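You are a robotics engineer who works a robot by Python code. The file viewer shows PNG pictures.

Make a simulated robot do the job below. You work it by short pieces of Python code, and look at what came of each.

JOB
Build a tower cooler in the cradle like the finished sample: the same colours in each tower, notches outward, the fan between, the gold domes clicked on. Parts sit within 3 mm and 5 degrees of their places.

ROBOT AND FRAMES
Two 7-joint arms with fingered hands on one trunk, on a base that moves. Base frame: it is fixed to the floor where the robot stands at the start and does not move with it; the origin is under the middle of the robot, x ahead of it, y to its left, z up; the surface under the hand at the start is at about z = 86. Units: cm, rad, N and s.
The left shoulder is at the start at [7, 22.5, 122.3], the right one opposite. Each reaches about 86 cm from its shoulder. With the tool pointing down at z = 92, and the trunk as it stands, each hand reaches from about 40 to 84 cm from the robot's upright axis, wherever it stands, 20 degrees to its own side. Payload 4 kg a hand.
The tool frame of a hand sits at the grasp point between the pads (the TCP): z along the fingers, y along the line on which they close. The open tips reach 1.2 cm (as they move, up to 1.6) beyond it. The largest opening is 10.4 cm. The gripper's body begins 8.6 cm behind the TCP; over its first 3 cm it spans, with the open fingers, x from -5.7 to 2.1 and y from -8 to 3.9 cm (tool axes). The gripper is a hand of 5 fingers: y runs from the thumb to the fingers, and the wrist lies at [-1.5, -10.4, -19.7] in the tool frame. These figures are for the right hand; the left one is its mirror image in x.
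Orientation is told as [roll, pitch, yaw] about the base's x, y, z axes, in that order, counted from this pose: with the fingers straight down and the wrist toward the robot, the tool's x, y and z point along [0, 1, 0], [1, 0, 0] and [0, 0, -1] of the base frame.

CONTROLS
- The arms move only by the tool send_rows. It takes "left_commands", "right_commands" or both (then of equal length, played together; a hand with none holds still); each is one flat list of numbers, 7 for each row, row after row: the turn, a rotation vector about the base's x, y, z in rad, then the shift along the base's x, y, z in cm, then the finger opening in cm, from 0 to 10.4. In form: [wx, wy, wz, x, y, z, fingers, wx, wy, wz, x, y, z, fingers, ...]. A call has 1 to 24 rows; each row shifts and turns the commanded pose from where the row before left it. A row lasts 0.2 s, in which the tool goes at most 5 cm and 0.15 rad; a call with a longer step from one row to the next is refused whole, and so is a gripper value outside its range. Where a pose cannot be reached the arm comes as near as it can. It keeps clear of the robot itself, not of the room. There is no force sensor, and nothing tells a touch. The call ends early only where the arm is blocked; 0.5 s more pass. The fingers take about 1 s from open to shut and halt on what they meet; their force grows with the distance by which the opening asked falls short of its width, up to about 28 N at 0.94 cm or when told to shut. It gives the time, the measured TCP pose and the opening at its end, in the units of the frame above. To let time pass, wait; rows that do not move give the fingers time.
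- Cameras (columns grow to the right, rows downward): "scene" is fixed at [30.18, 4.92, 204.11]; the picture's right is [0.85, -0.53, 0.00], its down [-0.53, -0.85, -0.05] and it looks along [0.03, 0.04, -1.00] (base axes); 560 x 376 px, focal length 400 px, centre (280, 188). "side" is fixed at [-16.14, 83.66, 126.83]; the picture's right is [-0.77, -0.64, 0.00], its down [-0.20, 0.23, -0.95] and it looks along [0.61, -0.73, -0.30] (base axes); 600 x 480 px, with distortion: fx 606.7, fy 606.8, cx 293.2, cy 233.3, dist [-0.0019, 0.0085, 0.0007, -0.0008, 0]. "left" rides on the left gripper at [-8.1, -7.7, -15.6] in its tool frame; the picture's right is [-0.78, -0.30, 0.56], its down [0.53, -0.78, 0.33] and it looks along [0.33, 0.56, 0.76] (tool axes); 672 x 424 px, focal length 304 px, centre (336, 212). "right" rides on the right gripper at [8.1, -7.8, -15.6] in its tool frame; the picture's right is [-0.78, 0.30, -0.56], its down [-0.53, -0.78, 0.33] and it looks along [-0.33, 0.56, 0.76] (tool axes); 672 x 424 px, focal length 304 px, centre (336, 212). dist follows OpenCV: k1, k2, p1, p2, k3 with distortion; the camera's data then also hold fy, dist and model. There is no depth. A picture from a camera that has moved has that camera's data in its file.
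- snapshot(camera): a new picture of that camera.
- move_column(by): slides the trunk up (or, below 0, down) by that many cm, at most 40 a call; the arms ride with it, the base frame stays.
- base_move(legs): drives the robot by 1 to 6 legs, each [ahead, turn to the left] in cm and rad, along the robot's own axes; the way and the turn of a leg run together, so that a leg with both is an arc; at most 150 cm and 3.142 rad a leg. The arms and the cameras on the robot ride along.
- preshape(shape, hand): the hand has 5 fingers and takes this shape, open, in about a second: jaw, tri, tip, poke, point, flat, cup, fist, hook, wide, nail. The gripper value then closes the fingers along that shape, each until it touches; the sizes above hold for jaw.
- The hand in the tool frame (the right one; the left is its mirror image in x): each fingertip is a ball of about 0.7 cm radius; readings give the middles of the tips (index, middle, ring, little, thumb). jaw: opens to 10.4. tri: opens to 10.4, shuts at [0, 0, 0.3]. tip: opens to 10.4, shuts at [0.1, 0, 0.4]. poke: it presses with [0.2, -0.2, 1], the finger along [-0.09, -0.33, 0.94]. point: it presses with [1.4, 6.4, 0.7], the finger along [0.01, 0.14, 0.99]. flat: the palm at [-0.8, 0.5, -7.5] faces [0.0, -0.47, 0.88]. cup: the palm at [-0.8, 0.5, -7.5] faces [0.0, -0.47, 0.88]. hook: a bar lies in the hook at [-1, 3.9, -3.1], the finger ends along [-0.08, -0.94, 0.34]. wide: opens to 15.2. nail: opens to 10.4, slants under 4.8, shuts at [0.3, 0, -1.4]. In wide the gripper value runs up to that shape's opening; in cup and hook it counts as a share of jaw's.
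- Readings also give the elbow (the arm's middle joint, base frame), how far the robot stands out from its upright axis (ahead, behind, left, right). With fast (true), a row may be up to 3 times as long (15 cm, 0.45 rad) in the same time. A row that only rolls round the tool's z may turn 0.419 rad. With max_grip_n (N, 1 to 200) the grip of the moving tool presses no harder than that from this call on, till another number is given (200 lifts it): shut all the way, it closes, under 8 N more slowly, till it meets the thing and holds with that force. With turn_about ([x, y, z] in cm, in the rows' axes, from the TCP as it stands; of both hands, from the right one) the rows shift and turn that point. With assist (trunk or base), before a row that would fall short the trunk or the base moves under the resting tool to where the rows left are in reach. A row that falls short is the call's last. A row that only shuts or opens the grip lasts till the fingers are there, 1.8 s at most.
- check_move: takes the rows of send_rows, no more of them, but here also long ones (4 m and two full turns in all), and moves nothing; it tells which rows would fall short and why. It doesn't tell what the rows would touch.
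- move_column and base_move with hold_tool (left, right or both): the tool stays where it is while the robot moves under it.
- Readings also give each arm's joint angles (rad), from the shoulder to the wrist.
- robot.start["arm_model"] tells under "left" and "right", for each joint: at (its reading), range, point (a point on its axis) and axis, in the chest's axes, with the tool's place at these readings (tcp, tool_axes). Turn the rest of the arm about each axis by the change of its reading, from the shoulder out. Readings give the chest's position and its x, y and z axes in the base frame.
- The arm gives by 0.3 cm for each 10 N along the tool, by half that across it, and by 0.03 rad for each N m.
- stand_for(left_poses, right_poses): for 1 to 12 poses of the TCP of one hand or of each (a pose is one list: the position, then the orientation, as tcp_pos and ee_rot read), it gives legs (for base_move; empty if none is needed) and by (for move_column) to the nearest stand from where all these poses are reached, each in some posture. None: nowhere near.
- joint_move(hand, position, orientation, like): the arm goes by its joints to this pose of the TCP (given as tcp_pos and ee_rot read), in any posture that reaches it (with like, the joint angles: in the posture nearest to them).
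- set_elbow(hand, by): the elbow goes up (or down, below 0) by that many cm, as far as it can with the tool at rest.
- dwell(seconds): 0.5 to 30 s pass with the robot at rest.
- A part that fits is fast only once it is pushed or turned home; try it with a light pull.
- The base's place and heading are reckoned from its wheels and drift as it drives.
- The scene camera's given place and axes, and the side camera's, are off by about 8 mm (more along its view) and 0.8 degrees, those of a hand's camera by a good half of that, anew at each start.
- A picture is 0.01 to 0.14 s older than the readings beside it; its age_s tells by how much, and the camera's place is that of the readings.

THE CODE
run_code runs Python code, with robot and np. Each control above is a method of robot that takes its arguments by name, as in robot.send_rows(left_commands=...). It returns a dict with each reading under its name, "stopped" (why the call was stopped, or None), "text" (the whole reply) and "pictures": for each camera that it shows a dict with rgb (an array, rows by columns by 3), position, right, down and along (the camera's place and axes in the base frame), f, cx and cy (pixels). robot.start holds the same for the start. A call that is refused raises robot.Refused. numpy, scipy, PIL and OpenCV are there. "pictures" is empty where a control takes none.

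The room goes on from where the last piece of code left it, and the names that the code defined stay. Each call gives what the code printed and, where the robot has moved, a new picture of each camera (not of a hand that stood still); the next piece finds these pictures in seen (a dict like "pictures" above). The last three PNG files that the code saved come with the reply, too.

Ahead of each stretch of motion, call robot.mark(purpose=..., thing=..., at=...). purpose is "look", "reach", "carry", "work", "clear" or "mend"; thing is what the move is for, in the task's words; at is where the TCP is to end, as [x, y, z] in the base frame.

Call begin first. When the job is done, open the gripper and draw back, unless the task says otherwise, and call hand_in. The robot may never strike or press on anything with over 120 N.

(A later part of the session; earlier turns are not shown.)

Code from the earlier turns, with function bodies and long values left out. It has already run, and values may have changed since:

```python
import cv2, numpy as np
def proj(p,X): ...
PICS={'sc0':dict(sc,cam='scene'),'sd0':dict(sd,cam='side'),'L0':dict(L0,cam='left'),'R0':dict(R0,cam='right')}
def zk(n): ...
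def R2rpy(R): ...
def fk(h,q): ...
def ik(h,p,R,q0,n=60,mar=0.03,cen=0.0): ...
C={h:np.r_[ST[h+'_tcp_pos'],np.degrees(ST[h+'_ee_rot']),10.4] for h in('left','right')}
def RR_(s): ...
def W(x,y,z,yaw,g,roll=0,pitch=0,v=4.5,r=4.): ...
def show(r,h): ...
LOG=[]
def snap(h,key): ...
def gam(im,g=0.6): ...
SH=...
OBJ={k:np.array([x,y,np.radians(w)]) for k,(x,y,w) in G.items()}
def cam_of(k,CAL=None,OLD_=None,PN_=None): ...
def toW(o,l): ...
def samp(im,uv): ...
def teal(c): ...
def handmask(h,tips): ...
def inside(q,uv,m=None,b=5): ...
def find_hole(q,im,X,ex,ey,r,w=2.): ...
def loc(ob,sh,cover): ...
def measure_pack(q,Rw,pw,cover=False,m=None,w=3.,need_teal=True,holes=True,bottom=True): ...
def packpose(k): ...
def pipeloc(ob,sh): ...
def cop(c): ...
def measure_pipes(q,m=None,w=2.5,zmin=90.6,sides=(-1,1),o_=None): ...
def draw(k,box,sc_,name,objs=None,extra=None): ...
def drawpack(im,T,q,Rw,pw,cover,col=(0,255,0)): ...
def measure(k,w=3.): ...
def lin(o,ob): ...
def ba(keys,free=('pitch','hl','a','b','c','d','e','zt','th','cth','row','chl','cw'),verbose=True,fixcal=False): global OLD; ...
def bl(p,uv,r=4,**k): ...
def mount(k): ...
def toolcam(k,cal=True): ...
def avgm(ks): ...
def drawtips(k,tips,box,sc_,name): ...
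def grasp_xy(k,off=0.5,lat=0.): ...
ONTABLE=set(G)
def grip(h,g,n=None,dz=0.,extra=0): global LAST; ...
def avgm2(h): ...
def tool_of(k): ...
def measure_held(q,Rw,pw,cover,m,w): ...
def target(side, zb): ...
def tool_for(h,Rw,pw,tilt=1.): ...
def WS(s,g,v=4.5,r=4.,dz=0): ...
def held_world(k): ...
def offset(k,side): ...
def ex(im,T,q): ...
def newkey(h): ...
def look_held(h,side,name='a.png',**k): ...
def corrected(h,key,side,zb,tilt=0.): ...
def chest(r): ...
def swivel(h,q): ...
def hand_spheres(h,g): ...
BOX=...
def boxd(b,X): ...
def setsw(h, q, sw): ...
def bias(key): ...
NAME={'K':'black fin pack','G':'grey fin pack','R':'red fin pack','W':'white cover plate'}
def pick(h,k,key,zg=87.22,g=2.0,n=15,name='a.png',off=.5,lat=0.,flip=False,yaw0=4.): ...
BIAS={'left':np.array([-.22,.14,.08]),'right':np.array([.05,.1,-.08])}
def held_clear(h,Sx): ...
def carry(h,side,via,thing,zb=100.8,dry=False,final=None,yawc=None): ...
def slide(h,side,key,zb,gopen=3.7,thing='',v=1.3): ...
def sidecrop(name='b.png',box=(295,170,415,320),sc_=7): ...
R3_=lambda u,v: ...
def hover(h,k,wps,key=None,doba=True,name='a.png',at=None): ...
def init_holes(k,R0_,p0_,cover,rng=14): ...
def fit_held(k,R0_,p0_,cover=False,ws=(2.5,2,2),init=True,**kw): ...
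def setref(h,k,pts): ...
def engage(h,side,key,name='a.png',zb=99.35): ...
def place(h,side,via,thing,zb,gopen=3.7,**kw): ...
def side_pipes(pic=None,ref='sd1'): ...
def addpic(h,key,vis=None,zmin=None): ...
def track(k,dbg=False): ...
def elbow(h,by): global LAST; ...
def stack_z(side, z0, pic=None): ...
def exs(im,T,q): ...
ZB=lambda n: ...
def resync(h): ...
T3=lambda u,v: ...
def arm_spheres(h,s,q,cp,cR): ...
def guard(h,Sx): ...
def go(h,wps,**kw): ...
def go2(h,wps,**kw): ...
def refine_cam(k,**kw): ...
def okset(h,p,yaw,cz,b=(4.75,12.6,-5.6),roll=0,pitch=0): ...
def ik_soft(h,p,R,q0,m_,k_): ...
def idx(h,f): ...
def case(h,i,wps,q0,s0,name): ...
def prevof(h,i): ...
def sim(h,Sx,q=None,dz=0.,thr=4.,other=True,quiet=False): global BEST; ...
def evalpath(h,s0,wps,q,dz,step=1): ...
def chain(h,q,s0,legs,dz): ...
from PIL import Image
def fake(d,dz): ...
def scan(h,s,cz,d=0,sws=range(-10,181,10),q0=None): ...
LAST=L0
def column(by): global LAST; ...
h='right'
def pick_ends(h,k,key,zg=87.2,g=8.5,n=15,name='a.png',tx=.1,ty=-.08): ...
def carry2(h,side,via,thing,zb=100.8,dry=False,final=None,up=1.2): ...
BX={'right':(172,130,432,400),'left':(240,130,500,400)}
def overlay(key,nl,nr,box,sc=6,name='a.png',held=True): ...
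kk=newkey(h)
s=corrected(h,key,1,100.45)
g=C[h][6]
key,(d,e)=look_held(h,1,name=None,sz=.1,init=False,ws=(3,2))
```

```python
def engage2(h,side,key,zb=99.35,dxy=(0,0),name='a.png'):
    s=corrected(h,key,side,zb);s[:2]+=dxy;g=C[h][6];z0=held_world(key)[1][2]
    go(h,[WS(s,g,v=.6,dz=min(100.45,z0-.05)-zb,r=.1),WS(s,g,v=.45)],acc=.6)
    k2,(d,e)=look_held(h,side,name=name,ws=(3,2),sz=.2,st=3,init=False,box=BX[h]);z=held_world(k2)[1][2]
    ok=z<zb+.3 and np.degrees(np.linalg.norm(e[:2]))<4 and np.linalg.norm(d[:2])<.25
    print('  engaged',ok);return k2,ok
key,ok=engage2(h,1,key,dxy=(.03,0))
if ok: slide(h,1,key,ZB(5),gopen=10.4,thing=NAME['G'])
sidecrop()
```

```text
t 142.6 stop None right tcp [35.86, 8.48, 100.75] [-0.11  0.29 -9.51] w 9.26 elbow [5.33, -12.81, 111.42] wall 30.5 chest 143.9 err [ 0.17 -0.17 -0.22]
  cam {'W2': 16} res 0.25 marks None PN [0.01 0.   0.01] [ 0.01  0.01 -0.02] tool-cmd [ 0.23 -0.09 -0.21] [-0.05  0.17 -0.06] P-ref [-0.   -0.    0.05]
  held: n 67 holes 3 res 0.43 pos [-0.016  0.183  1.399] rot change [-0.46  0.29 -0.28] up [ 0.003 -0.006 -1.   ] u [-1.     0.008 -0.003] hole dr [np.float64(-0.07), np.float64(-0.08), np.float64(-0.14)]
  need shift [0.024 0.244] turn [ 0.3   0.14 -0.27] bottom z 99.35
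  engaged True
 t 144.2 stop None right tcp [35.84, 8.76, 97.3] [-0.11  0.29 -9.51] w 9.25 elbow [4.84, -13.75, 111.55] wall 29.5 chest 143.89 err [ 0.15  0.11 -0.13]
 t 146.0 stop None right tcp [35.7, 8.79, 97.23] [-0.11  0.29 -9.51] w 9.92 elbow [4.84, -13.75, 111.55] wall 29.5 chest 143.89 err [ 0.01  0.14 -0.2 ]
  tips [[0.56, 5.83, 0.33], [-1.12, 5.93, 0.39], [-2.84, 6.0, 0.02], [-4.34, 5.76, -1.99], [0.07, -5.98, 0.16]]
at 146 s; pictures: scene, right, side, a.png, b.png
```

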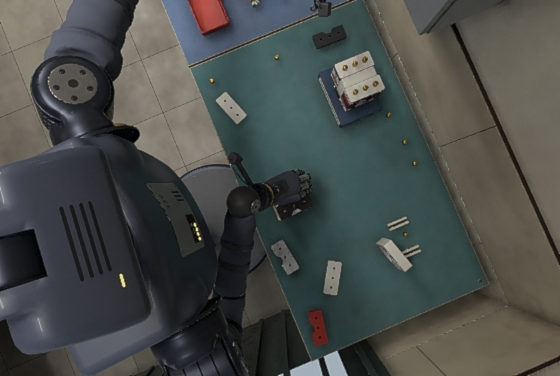

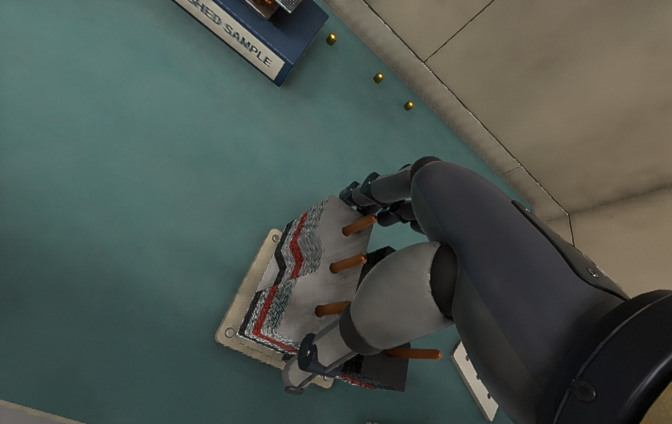

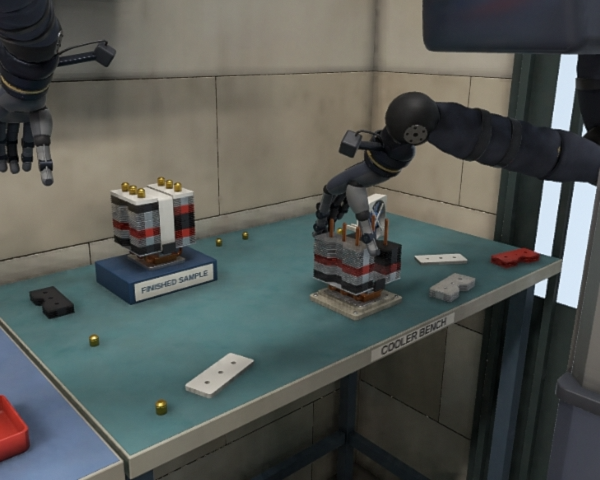

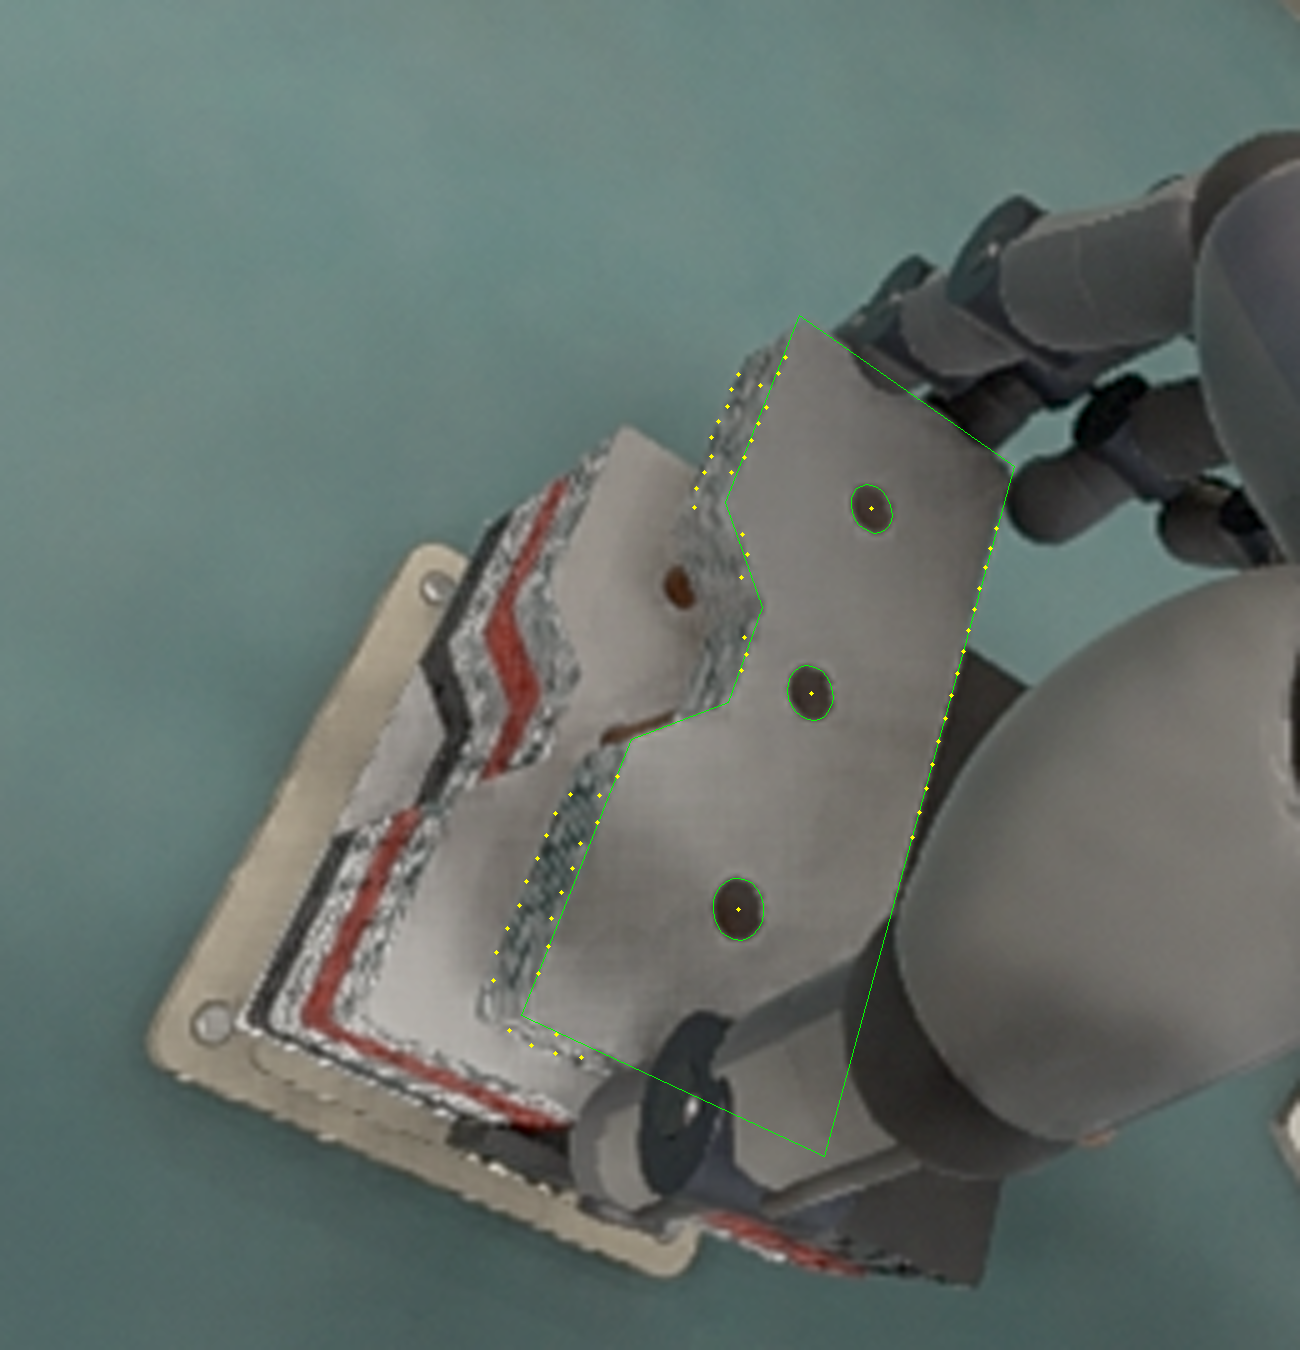

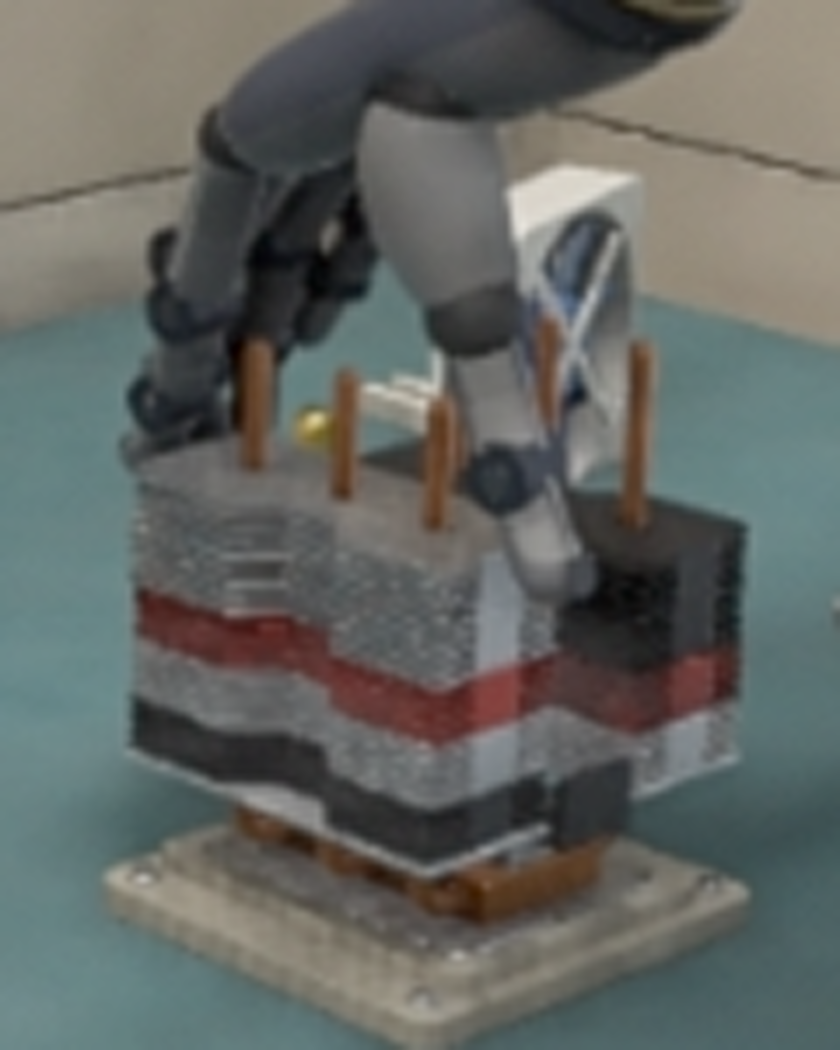

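```python
q=np.array(LAST['right_joint angles']);s0=C['right'].copy();print(q,swivel(h,q),OBJ['R3'],OBJ['G4'])
xy,yw=grasp_xy('R3');xy4,yw4=grasp_xy('G4');print(xy,yw,xy4,yw4)
up=W(s0[0],s0[1],102,s0[5],10.4,v=3,r=2.5)
for sw in(None,-10,-20):
  q1=q if sw is None else setsw(h,q,sw)
  for via in([W(36,-8,101.5,-12,8),],[W(38,-7,101.5,-12,8),W(33,-22,94,-18,6)],[W(38,-7,101.5,-5,8),W(36,-20,93,-5,6)]):
    print(sw,[v[0][[0,1,2,5]] for v in via])
    chain('right',q1,s0,[('R3',[up]+via+[W(*xy,93,yw,4.8),W(*xy,87.2,yw,4.8)]),('place',[W(*xy,93,yw,3),W(41,-17,101,20,3),W(35,2.4,104.3,83.3,3),W(35,2.4,97,83.3,3)])],0)
```

```text
[-0.164  0.161 -0.935  2.044 -0.574 -1.454  0.967] -3.136361940687628 [ 22.42  -31.214  -0.362] [25.185 -9.112 -0.016]
[ 22.887 -31.39 ] -20.715211415641622 [25.685 -9.12 ] -0.9242258904590112
None [array([ 36. ,  -8. , 101.5, -12. ])]
   R3 16 {'wall': -5.38, 'torso': 4.11, 'j4': 0.14, 'j6': 0.44, 'j2': 0.15, 'obs': 10.64, 'err': 0.0, 'jo': 0.08} sw 116
   place 20 {'wall': -8.76, 'torso': 10.85, 'j4': 0.29, 'j6': 1.02, 'j2': 0.79, 'obs': 10.2, 'err': 0.0, 'jo': 0.08} sw 66
None [array([ 38. ,  -7. , 101.5, -12. ]), array([ 33., -22.,  94., -18.])]
   R3 17 {'wall': -4.19, 'torso': 4.29, 'j4': 0.2, 'j6': 0.44, 'j2': 0.14, 'obs': 10.63, 'err': 0.0, 'jo': 0.13} sw 112
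   place 20 {'wall': -8.4, 'torso': 10.85, 'j4': 0.29, 'j6': 1.01, 'j2': 0.78, 'obs': 10.2, 'err': 0.0, 'jo': 0.09} sw 65
None [array([ 38. ,  -7. , 101.5,  -5. ]), array([ 36., -20.,  93.,  -5.])]
   R3 17 {'wall': -4.36, 'torso': 4.31, 'j4': 0.19, 'j6': 0.45, 'j2': 0.15, 'obs': 10.66, 'err': 0.0, 'jo': 0.14} sw 110
   place 20 {'wall': -8.14, 'torso': 10.85, 'j4': 0.29, 'j6': 1.0, 'j2': 0.78, 'obs': 10.2, 'err': 0.0, 'jo': 0.09} sw 65
-10 [array([ 36. ,  -8. , 101.5, -12. ])]
   R3 16 {'wall': -2.46, 'torso': 3.69, 'j4': 0.14, 'j6': 0.49, 'j2': 0.09, 'obs': 10.64, 'err': 0.0, 'jo': 0.1} sw 107
   place 20 {'wall': -7.78, 'torso': 10.85, 'j4': 0.29, 'j6': 0.98, 'j2': 0.75, 'obs': 10.2, 'err': 0.0, 'jo': 0.1} sw 64
-10 [array([ 38. ,  -7. , 101.5, -12. ]), array([ 33., -22.,  94., -18.])]
   R3 17 {'wall': -1.62, 'torso': 3.88, 'j4': 0.2, 'j6': 0.49, 'j2': 0.09, 'obs': 10.63, 'err': 0.0, 'jo': 0.14} sw 105
   place 20 {'wall': -7.44, 'torso': 10.85, 'j4': 0.29, 'j6': 0.97, 'j2': 0.71, 'obs': 10.2, 'err': 0.0, 'jo': 0.11} sw 62
-10 [array([ 38. ,  -7. , 101.5,  -5. ]), array([ 36., -20.,  93.,  -5.])]
   R3 17 {'wall': -1.82, 'torso': 3.9, 'j4': 0.19, 'j6': 0.5, 'j2': 0.09, 'obs': 10.66, 'err': 0.0, 'jo': 0.15} sw 103
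   place 20 {'wall': -7.1, 'torso': 10.85, 'j4': 0.29, 'j6': 0.95, 'j2': 0.68, 'obs': 10.2, 'err': 0.0, 'jo': 0.12} sw 61
-20 [array([ 36. ,  -8. , 101.5, -12. ])]
   R3 16 {'wall': 1.21, 'torso': 3.13, 'j4': 0.14, 'j6': 0.58, 'j2': -0.01, 'obs': 10.64, 'err': 0.0, 'jo': 0.14} sw 98
   place 20 {'wall': -6.0, 'torso': 10.85, 'j4': 0.29, 'j6': 0.92, 'j2': 0.61, 'obs': 10.2, 'err': 0.0, 'jo': 0.14} sw 59
-20 [array([ 38. ,  -7. , 101.5, -12. ]), array([ 33., -22.,  94., -18.])]
   R3 17 {'wall': 1.91, 'torso': 3.25, 'j4': 0.2, 'j6': 0.58, 'j2': -0.01, 'obs': 10.63, 'err': 0.0, 'jo': 0.18} sw 96
   place 20 {'wall': -5.47, 'torso': 10.85, 'j4': 0.29, 'j6': 0.9, 'j2': 0.59, 'obs': 10.2, 'err': 0.0, 'jo': 0.15} sw 57
-20 [array([ 38. ,  -7. , 101.5,  -5. ]), array([ 36., -20.,  93.,  -5.])]
   R3 17 {'wall': 1.95, 'torso': 3.29, 'j4': 0.19, 'j6': 0.58, 'j2': -0.01, 'obs': 10.66, 'err': 0.0, 'jo': 0.19} sw 94
   place 20 {'wall': -4.87, 'torso': 10.85, 'j4': 0.29, 'j6': 0.88, 'j2': 0.56, 'obs': 10.2, 'err': 0.0, 'jo': 0.16} sw 56
at 146 s; pictures: none, as the robot has not moved
```

```python
def setj2(h,q,j2):
    q=np.array(q);p,R=fk(h,q)[:2]
    for _ in range(300):
        d=j2-q[1]
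        if abs(d)<.01:break
        t,Rc,P,A=fk(h,q);nv=np.linalg.svd(np.r_[np.cross(A,t-P).T/20,A.T])[2][-1];nv*=np.sign(nv[1])*np.sign(d)
        q,e=ik(h,p,R,q+nv*.015,mar=0)
    return q
def elb(h,q): cp,cR=chest(LAST);return fk(h,q)[2][3]@cR.T+cp
for mid in(W(35,-12,101,-13,7),W(32,-20,97,-16,6),W(28,-25,95,-18,5.5)):
    qm=chain(h,q,s0,[('mid',[up,W(36,-5,101.8,-11,8),mid])],0);print('  elbow',elb(h,qm).round(1),qm.round(2))
    for j2 in(.17,.25):
        q1=setj2(h,qm,j2);print('  j2',j2,'elbow',elb(h,q1).round(1))
        chain(h,q1,mid[0],[('R3',[W(*xy,92,yw,4.8),W(*xy,87.2,yw,4.8)]),('place',[W(*xy,92,yw,3),W(40,-13,101,15,3),W(35,2.4,104,83.3,3),W(35,2.4,97,83.3,3)])],0)
```

```text
mid 9 {'wall': 1.93, 'torso': 4.1, 'j4': 0.13, 'j6': 0.43, 'j2': 0.15, 'obs': 10.63, 'err': 0.0, 'jo': 0.79} sw 44
  elbow [ -0.1 -30.  119. ] [-0.37  0.69 -0.46  2.38 -0.13 -1.29  0.95]
  j2 0.17 elbow [ -5.8 -14.5 114.9]
   R3 10 {'wall': 5.2, 'torso': 7.25, 'j4': 0.14, 'j6': 0.81, 'j2': 0.19, 'obs': 13.16, 'err': 0.0, 'jo': 0.22} sw 85
   place 20 {'wall': 0.59, 'torso': 10.65, 'j4': 0.26, 'j6': 0.77, 'j2': 0.44, 'obs': 10.2, 'err': 0.0, 'jo': 0.23} sw 47
  j2 0.25 elbow [ -5.5 -17.2 115.2]
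   R3 10 {'wall': 5.08, 'torso': 7.74, 'j4': 0.14, 'j6': 0.8, 'j2': 0.27, 'obs': 13.16, 'err': 0.0, 'jo': 0.2} sw 89
   place 20 {'wall': -0.65, 'torso': 10.65, 'j4': 0.26, 'j6': 0.81, 'j2': 0.49, 'obs': 10.2, 'err': 0.0, 'jo': 0.21} sw 51
   mid 11 {'wall': -3.19, 'torso': 4.09, 'j4': 0.15, 'j6': 0.44, 'j2': 0.15, 'obs': 10.67, 'err': 0.0, 'jo': 0.54} sw 77
  elbow [ -3.5 -34.7 125.5] [-0.61  0.89 -0.27  2.27 -0.1  -0.98  1.13]
  j2 0.17 elbow [ -9.3 -14.7 117. ]
   R3 8 {'wall': 5.2, 'torso': 8.86, 'j4': 0.25, 'j6': 1.04, 'j2': 0.18, 'obs': 13.16, 'err': 0.0, 'jo': 0.27} sw 78
   place 20 {'wall': 3.19, 'torso': 10.65, 'j4': 0.26, 'j6': 0.68, 'j2': 0.34, 'obs': 10.2, 'err': 0.0, 'jo': 0.27} sw 41
  j2 0.25 elbow [ -9.5 -17.1 117.6]
   R3 8 {'wall': 5.2, 'torso': 10.66, 'j4': 0.25, 'j6': 1.05, 'j2': 0.26, 'obs': 13.16, 'err': 0.0, 'jo': 0.25} sw 82
   place 20 {'wall': 1.69, 'torso': 10.65, 'j4': 0.26, 'j6': 0.73, 'j2': 0.4, 'obs': 10.2, 'err': 0.0, 'jo': 0.25} sw 45
   mid 13 {'wall': -5.21, 'torso': 4.06, 'j4': 0.14, 'j6': 0.43, 'j2': 0.15, 'obs': 10.6, 'err': 0.0, 'jo': 0.3} sw 102
  elbow [ -5.9 -36.4 130.2] [-0.86  0.98 -0.12  2.19 -0.18 -0.78  1.29]
  j2 0.17 elbow [-12.  -14.9 119.2]
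   R3 6 {'wall': 5.2, 'torso': 8.26, 'j4': 0.33, 'j6': 1.18, 'j2': 0.19, 'obs': 13.16, 'err': 0.0, 'jo': 0.3} sw 74
   place 20 {'wall': 4.82, 'torso': 10.65, 'j4': 0.26, 'j6': 0.63, 'j2': 0.28, 'obs': 10.2, 'err': 0.0, 'jo': 0.3} sw 37
  j2 0.25 elbow [-12.4 -17.3 120.1]
   R3 6 {'wall': 5.2, 'torso': 10.12, 'j4': 0.33, 'j6': 1.21, 'j2': 0.26, 'obs': 13.16, 'err': 0.0, 'jo': 0.27} sw 78
   place 20 {'wall': 3.14, 'torso': 10.65, 'j4': 0.26, 'j6': 0.69, 'j2': 0.34, 'obs': 10.2, 'err': 0.0, 'jo': 0.27} sw 41
at 146 s; pictures: none, as the robot has not moved
```

```python
def qat(h,s,q0):
    cp,cR=chest(LAST);return ik(h,cR.T@(np.array(s[:3])-cp),cR.T@RR_(np.array(s,float)),q0)[0]
def jsim(h,qa,qb,g,n=10):
    cp,cR=chest(LAST)
    for t in np.linspace(0,1,n+1):
        q=qa+(qb-qa)*t;p,R=fk(h,q)[:2];s=np.r_[cp+cR@p,np.degrees(R2rpy(cR@R)),g];nn,X,r=arm_spheres(h,s,q,cp,cR);nn=np.array(nn)
        Dd={k:(boxd(b_,X)-r).min() for k,b_ in BOX.items()};Dd['torso']=(boxd((cp+cR@[-2,0,-5],(12.5,15,13),-5.6),X)-r)[nn!='upper'].min()
        print('  ',s[:6].round(1),'elbow',elb(h,q).round(0),{k:round(float(v),1) for k,v in Dd.items() if v<6})
qa=qat(h,up[0],q)
for z in(93,97):
    qb=setj2(h,qat(h,[*xy,z,0,0,yw,4.8],q1),.18);print(qa.round(2),qb.round(2));jsim(h,qa,qb,10.4)
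```

```text
[-0.15  0.13 -0.94  2.17 -0.58 -1.59  0.88] [-0.84  0.18  0.51  2.06  0.58 -0.71 -0.13]
   [ 35.7   8.7 102.    0.   -0.   -9.6] elbow [  6. -13. 111.] {'cooler': 2.0, 'plates': 5.0, 'torso': 4.1}
   [35.5  6.7 99.6  1.   4.6 -8.2] elbow [  3. -13. 111.] {'cooler': 1.7, 'plates': 2.2, 'torso': 5.1}
   [35.1  4.3 97.3  2.7  8.1 -7.3] elbow [  1. -13. 112.] {'cooler': 1.2, 'plates': -0.1, 'torso': 5.8}
   [34.5  1.5 95.3  4.6 10.6 -6.9] elbow [ -1. -13. 113.] {'cooler': 0.2, 'plates': -0.3}
   [33.7 -1.7 93.5  6.4 11.9 -7.2] elbow [ -3. -14. 113.] {'table': 5.1, 'cooler': 2.4, 'plates': 0.3}
   [32.6 -5.5 92.1  7.7 12.2 -8.2] elbow [ -5. -14. 114.] {'table': 3.6, 'plates': 4.2}
   [31.3 -9.7 91.   8.2 11.4 -9.8] elbow [ -7. -14. 115.] {'table': 2.6}
   [ 29.7 -14.5  90.5   7.8   9.7 -12.1] elbow [ -9. -14. 116.] {'table': 2.2}
   [ 27.7 -19.7  90.5   6.3   7.2 -14.9] elbow [-10. -15. 118.] {'table': 2.5}
   [ 25.5 -25.4  91.3   3.7   4.  -17.8] elbow [-12. -15. 119.] {'table': 3.7}
   [ 22.9 -31.4  93.    0.    0.  -20.7] elbow [-14. -15. 121.] {'table': 5.9, 'ribs': 5.2}
[-0.15  0.13 -0.94  2.17 -0.58 -1.59  0.88] [-0.88  0.19  0.57  2.18  0.6  -0.81 -0.1 ]
   [ 35.7   8.7 102.    0.   -0.   -9.6] elbow [  6. -13. 111.] {'cooler': 2.0, 'plates': 5.0, 'torso': 4.1}
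   [35.4  6.4 99.9  1.3  4.8 -8.9] elbow [  3. -13. 112.] {'cooler': 1.7, 'plates': 2.4, 'torso': 4.9}
   [35.   3.9 97.9  3.1  8.4 -8.6] elbow [  1. -13. 112.] {'cooler': 1.3, 'plates': 0.2, 'torso': 5.5}
   [34.3  0.9 96.2  5.1 10.9 -8.7] elbow [ -1. -13. 113.] {'cooler': 1.0, 'plates': -0.4}
   [33.4 -2.5 94.8  6.8 12.2 -9.3] elbow [ -3. -14. 113.] {'cooler': 3.5, 'plates': 1.3}
   [ 32.2  -6.4  93.7   7.9  12.5 -10.4] elbow [ -5. -14. 114.] {'table': 5.2, 'plates': 5.4}
   [ 30.9 -10.7  93.1   8.3  11.7 -12.1] elbow [ -7. -14. 116.] {'table': 4.6}
   [ 29.2 -15.4  93.    7.8   9.9 -14.1] elbow [ -9. -14. 117.] {'table': 4.7}
   [ 27.3 -20.5  93.5   6.3   7.3 -16.4] elbow [-11. -15. 118.] {'table': 5.6}
   [ 25.2 -25.9  94.8   3.7   4.  -18.7] elbow [-13. -15. 120.] {}
   [ 22.9 -31.4  97.    0.    0.  -20.7] elbow [-15. -15. 122.] {'ribs': 5.2}
at 146 s; pictures: none, as the robot has not moved
```

```python
for mid in(W(36,-5,102,-11,4.8),W(36,-8,102,-12,4.8)):
    qa=chain(h,q,s0,[('mid',[W(s0[0],s0[1],102.2,s0[5],10.4,v=3,r=2.5),mid])],0)
    qb=setj2(h,qat(h,[*xy,93,0,0,yw,4.8],q1),.18);print(qa.round(2),qb.round(2));jsim(h,qa,qb,4.8)
chain(h,qb,np.array([*xy,93,0,0,yw,4.8]),[('R3',[W(*xy,87.2,yw,4.8)]),('place',[W(*xy,92,yw,3),W(40,-13,101,15,3),W(35,2.4,104,83.3,3),W(35,2.4,97,83.3,3)]),
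     ('G4',[W(35,2.4,103,83.3,3),W(36,-8,101,35,4),W(*xy4,93,yw4,4.8),W(*xy4,87.2,yw4,4.8)]),('place',[W(*xy4,93,yw4,3),W(34,-9,101,35,3),W(35,2.4,104,83.3,3),W(35,2.4,98.4,83.3,3)])],0)
```

```text
mid 7 {'wall': 8.04, 'torso': 3.97, 'j4': 0.15, 'j6': 0.43, 'j2': 0.14, 'obs': 10.62, 'err': 0.0, 'jo': 0.91} sw 21
[-0.24  0.49 -0.64  2.36 -0.27 -1.45  0.87] [-0.84  0.18  0.51  2.06  0.58 -0.71 -0.13]
   [ 36.  -5. 102.  -0.   0. -11.] elbow [  3. -24. 115.] {'cooler': 5.7, 'torso': 6.0}
   [ 36.   -6.  100.6   1.1   2.2  -9.7] elbow [  1. -23. 115.] {'plates': 5.9}
   [35.8 -7.3 99.3  2.4  3.9 -8.8] elbow [ -1. -22. 115.] {}
   [35.4 -9.  98.   3.7  5.1 -8.4] elbow [ -2. -22. 115.] {}
   [ 34.8 -11.   96.7   4.9   5.6  -8.5] elbow [ -4. -21. 116.] {}
   [ 33.9 -13.5  95.6   5.8   5.7  -9.2] elbow [ -6. -20. 116.] {}
   [ 32.6 -16.3  94.6   6.1   5.3 -10.5] elbow [ -8. -19. 117.] {}
   [ 30.9 -19.6  93.7   5.8   4.4 -12.4] elbow [ -9. -18. 118.] {}
   [ 28.8 -23.2  93.1   4.8   3.2 -14.8] elbow [-11. -17. 119.] {'table': 5.7}
   [ 26.1 -27.1  92.8   2.9   1.7 -17.6] elbow [-12. -16. 120.] {'table': 5.6}
   [ 22.9 -31.4  93.    0.    0.  -20.7] elbow [-14. -15. 121.] {'table': 5.9, 'ribs': 5.2}
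   mid 8 {'wall': 5.6, 'torso': 3.89, 'j4': 0.13, 'j6': 0.42, 'j2': 0.14, 'obs': 10.57, 'err': 0.0, 'jo': 0.88} sw 30
[-0.27  0.57 -0.56  2.38 -0.2  -1.41  0.89] [-0.84  0.18  0.51  2.06  0.58 -0.71 -0.13]
   [ 36.  -8. 102.  -0.  -0. -12.] elbow [  2. -27. 116.] {'ribs': 5.6}
   [ 36.   -8.8 100.8   1.1   1.9 -10.7] elbow [  0. -26. 116.] {}
   [35.8 -9.9 99.6  2.4  3.3 -9.7] elbow [ -1. -24. 116.] {}
   [ 35.4 -11.3  98.4   3.6   4.2  -9.3] elbow [ -3. -23. 116.] {}
   [ 34.8 -13.1  97.3   4.7   4.7  -9.3] elbow [ -5. -22. 116.] {}
   [ 33.9 -15.3  96.2   5.5   4.7  -9.9] elbow [ -6. -21. 117.] {}
   [ 32.7 -17.9  95.1   5.8   4.3 -11.1] elbow [ -8. -20. 117.] {}
   [ 31.  -20.8  94.3   5.5   3.5 -12.8] elbow [ -9. -19. 118.] {}
   [ 28.9 -24.   93.5   4.5   2.6 -15.1] elbow [-11. -18. 119.] {}
   [ 26.2 -27.6  93.1   2.7   1.4 -17.7] elbow [-12. -16. 120.] {'table': 5.9}
   [ 22.9 -31.4  93.    0.    0.  -20.7] elbow [-14. -15. 121.] {'table': 5.9, 'ribs': 5.2}
   R3 4 {'wall': 5.2, 'torso': 7.94, 'j4': 0.48, 'j6': 1.31, 'j2': 0.18, 'obs': 13.16, 'err': 0.0, 'jo': 0.32} sw 66
   place 20 {'wall': 5.2, 'torso': 8.04, 'j4': 0.26, 'j6': 0.54, 'j2': 0.18, 'obs': 10.2, 'err': 0.0, 'jo': 0.35} sw 30
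   G4 17 {'wall': 7.55, 'torso': 1.7, 'j4': 0.21, 'j6': 0.57, 'j2': -0.01, 'obs': 10.97, 'err': 0.0, 'jo': 0.3} sw -6
   place 16 {'wall': 5.22, 'torso': 1.72, 'j4': 0.18, 'j6': 0.61, 'j2': -0.01, 'obs': 11.46, 'err': 0.0, 'jo': 0.3} sw 34
at 146 s; pictures: none, as the robot has not moved
```

```python
def jmove(h,s,like):
    global LAST
    r=robot.joint_move(hand=h,position=[float(v) for v in s[:3]],orientation=[float(v) for v in np.radians(s[3:6])],like=[float(v) for v in like])
    LAST=r;C[h]=np.r_[s[:6],C[h][6]].astype(float);LOG.append((h,C[h].copy(),r));show(r,h);print('  q',r[h+'_joint angles'])
    if r['stopped']: print(r['text']);raise RuntimeError('stopped')
    return r
BOX['plates']=((35.55,5.45,91),(4.95,5.55,6.1),-9.6)
go(h,[W(s0[0],s0[1],102.5,s0[5],10.4,v=3,r=2.2),W(36,-5.5,102.3,-11,4.8)])
qa=np.array(LAST['right_joint angles']);sR3=np.array([*xy,92.5,0,0,yw,4.8]);qb=setj2(h,qat(h,sR3,q1),.19);print(qa,qb.round(2));jsim(h,qa,qb,4.8,5)
```

```text
t 147.9 stop None right tcp [36.03, -5.54, 102.12] [  0.17   0.23 -10.71] w 5.03 elbow [2.34, -25.05, 114.83] wall 18.0 chest 143.94 err [ 0.03 -0.04 -0.18]
[-0.244  0.504 -0.621  2.368 -0.244 -1.44   0.874] [-0.84  0.2   0.49  2.04  0.57 -0.69 -0.11]
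   [ 36.1  -5.6 102.    0.2   0.1 -10.9] elbow [  2. -25. 115.] {'plates': 5.9}
   [35.8 -7.8 99.3  2.6  3.8 -8.7] elbow [ -1. -23. 115.] {}
   [ 34.8 -11.4  96.7   5.    5.4  -8.4] elbow [ -4. -21. 116.] {}
   [ 32.6 -16.6  94.4   6.1   5.  -10.5] elbow [ -8. -19. 117.] {}
   [ 28.8 -23.3  92.8   4.7   3.1 -14.8] elbow [-11. -18. 119.] {'table': 5.4}
   [ 22.9 -31.4  92.5   0.    0.  -20.7] elbow [-14. -16. 121.] {'table': 5.4, 'ribs': 5.2}
at 148 s; pictures: scene, right, side
```

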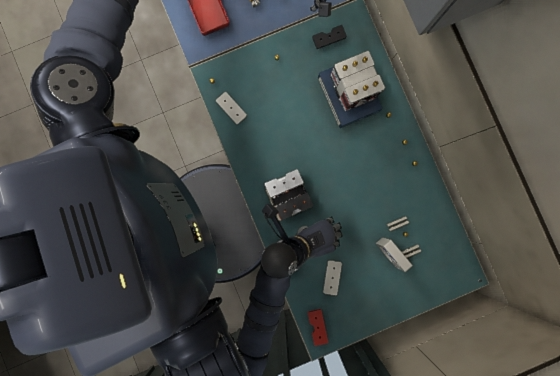

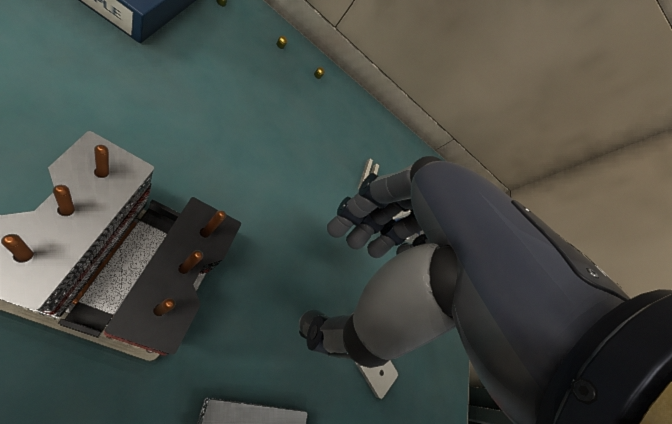

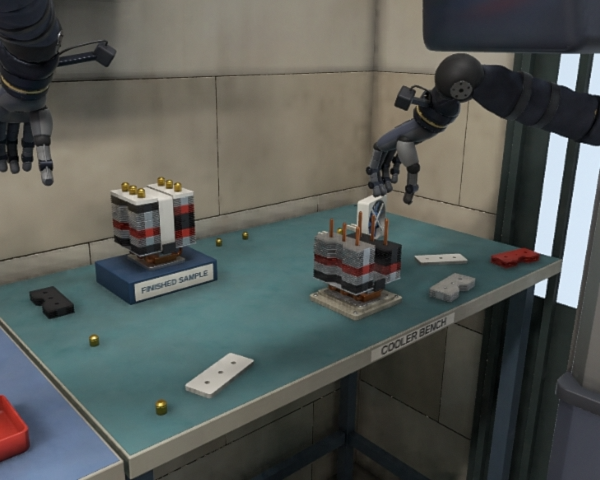

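```python
ZM=97.2
kslot=newkey(h);addpic(h,kslot);refine_cam(kslot);print(kslot)
robot.mark(purpose='reach',thing=NAME['R'],at=[*map(float,xy),87.2])
sR3[2]=93;r=jmove(h,sR3,qb)
key=newkey(h);addpic(h,key);refine_cam(key);draw(key,(0,0,472,424),3,'a.png',objs=list(ONTABLE)+['P'])
```

```text
cam {'W2': 9, 'P': 17, 'G4': 13} res 0.40 marks None PN [-0.02 -0.04 -0.05] [0.06 0.02 0.  ] tool-cmd [ 0.07  0.01 -0.3 ] [0.15 0.09 0.04] P-ref [ 0.05 -0.03  0.44]
R49
 t 150.5 stop None right tcp [22.86, -31.51, 93.03] [  0.    -0.11 -20.8 ] w 4.78 elbow [-14.33, -16.11, 121.32] wall 24.3 chest 143.86 err [-0.03 -0.12  0.03]
  q [-0.855, 0.211, 0.49, 2.056, 0.569, -0.689, -0.091]
  cam {'W2': 39, 'R3': 29} res 0.28 marks None PN [ 0.02  0.01 -0.01] [-0.    0.03 -0.13] tool-cmd [-0.07  0.09 -0.13] [-0.11 -0.12 -0.13] P-ref [0.01 0.01 0.17]
at 150 s; pictures: scene, right, side, a.png
```

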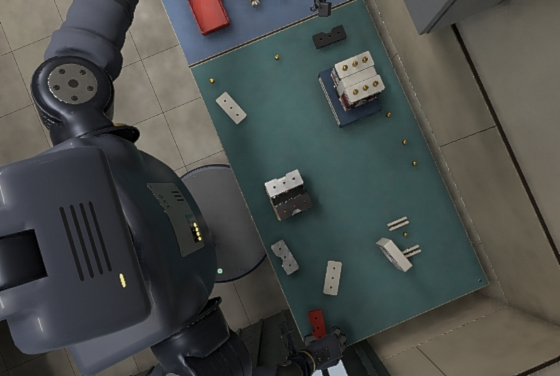

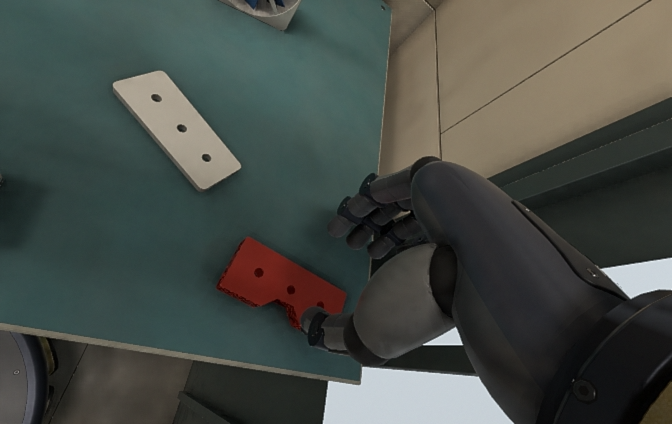

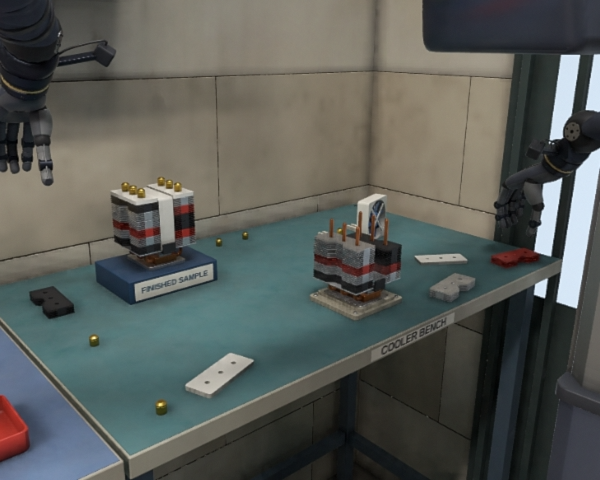

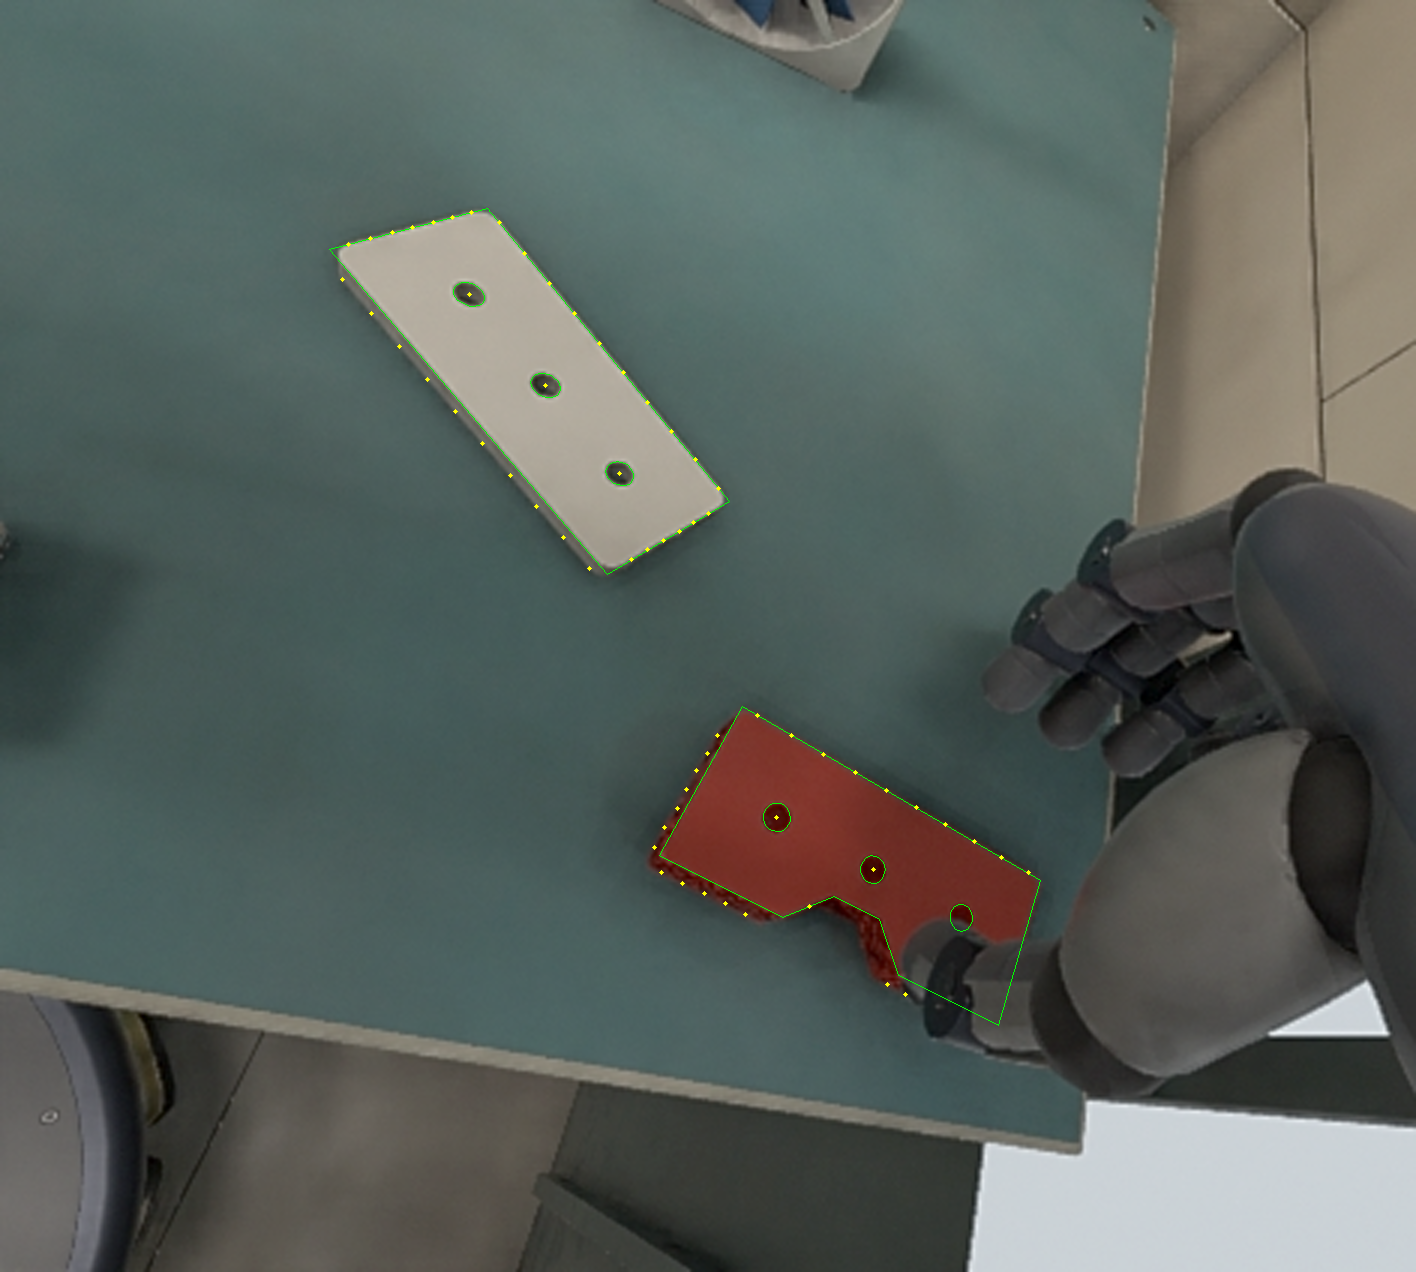

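```python
k2=pick(h,'R3',key)
g=C[h][6];s0=C[h].copy()
via=[W(s0[0],s0[1],92,s0[5],g,v=3,r=3),W(39,-13,101.5,20,g)]
carry2(h,-1,via,NAME['R'],dry=True,up=1.6)
```

```text
t 153.0 stop None right tcp [22.8, -31.49, 87.39] [  0.    -0.11 -20.8 ] w 2.75 elbow [-12.77, -16.42, 119.55] wall 24.2 chest 143.86 err [-0.15 -0.01  0.04]
  tips [[0.52, 1.97, 0.32], [-1.15, 2.0, 0.31], [-2.78, 1.86, -0.03], [-4.24, 1.78, -1.23], [0.07, -1.85, 0.17]]
  cam {'W2': 41} res 0.37 marks None PN [0.02 0.02 0.01] [-0.07  0.06 -0.02] tool-cmd [-0.17  0.03 -0.09] [-0.04 -0.1  -0.17] P-ref [0.01 0.01 0.17]
  held: n 53 holes 2 res 0.17 pos [ 0.108 -0.385  1.31 ] rot change [-0.03  0.01 -0.57] up [-0.     0.001 -1.   ] u [-0.077  0.997  0.001] hole dr [np.float64(0.04), np.float64(0.05)]
  sim right 21 rows ikerr 0.001 sw 34 elbow [ 11. -25. 114.] q2 0.49 near limits {} {'table/hand': (0.7, 1), 'cooler/hand': (0.8, 21), 'plates/hand': (3.9, 21)}
  load clearance {'cooler': (0.6, 21)}
   {'wall': 5.13, 'torso': 8.9, 'j4': 0.26, 'j6': 0.56, 'j2': 0.22, 'obs': 14.23, 'err': 0.0, 'jo': 0.33} [ 35.16   2.38 102.17  -0.    -0.    85.16]
at 153 s; pictures: scene, right, side, a.png
```

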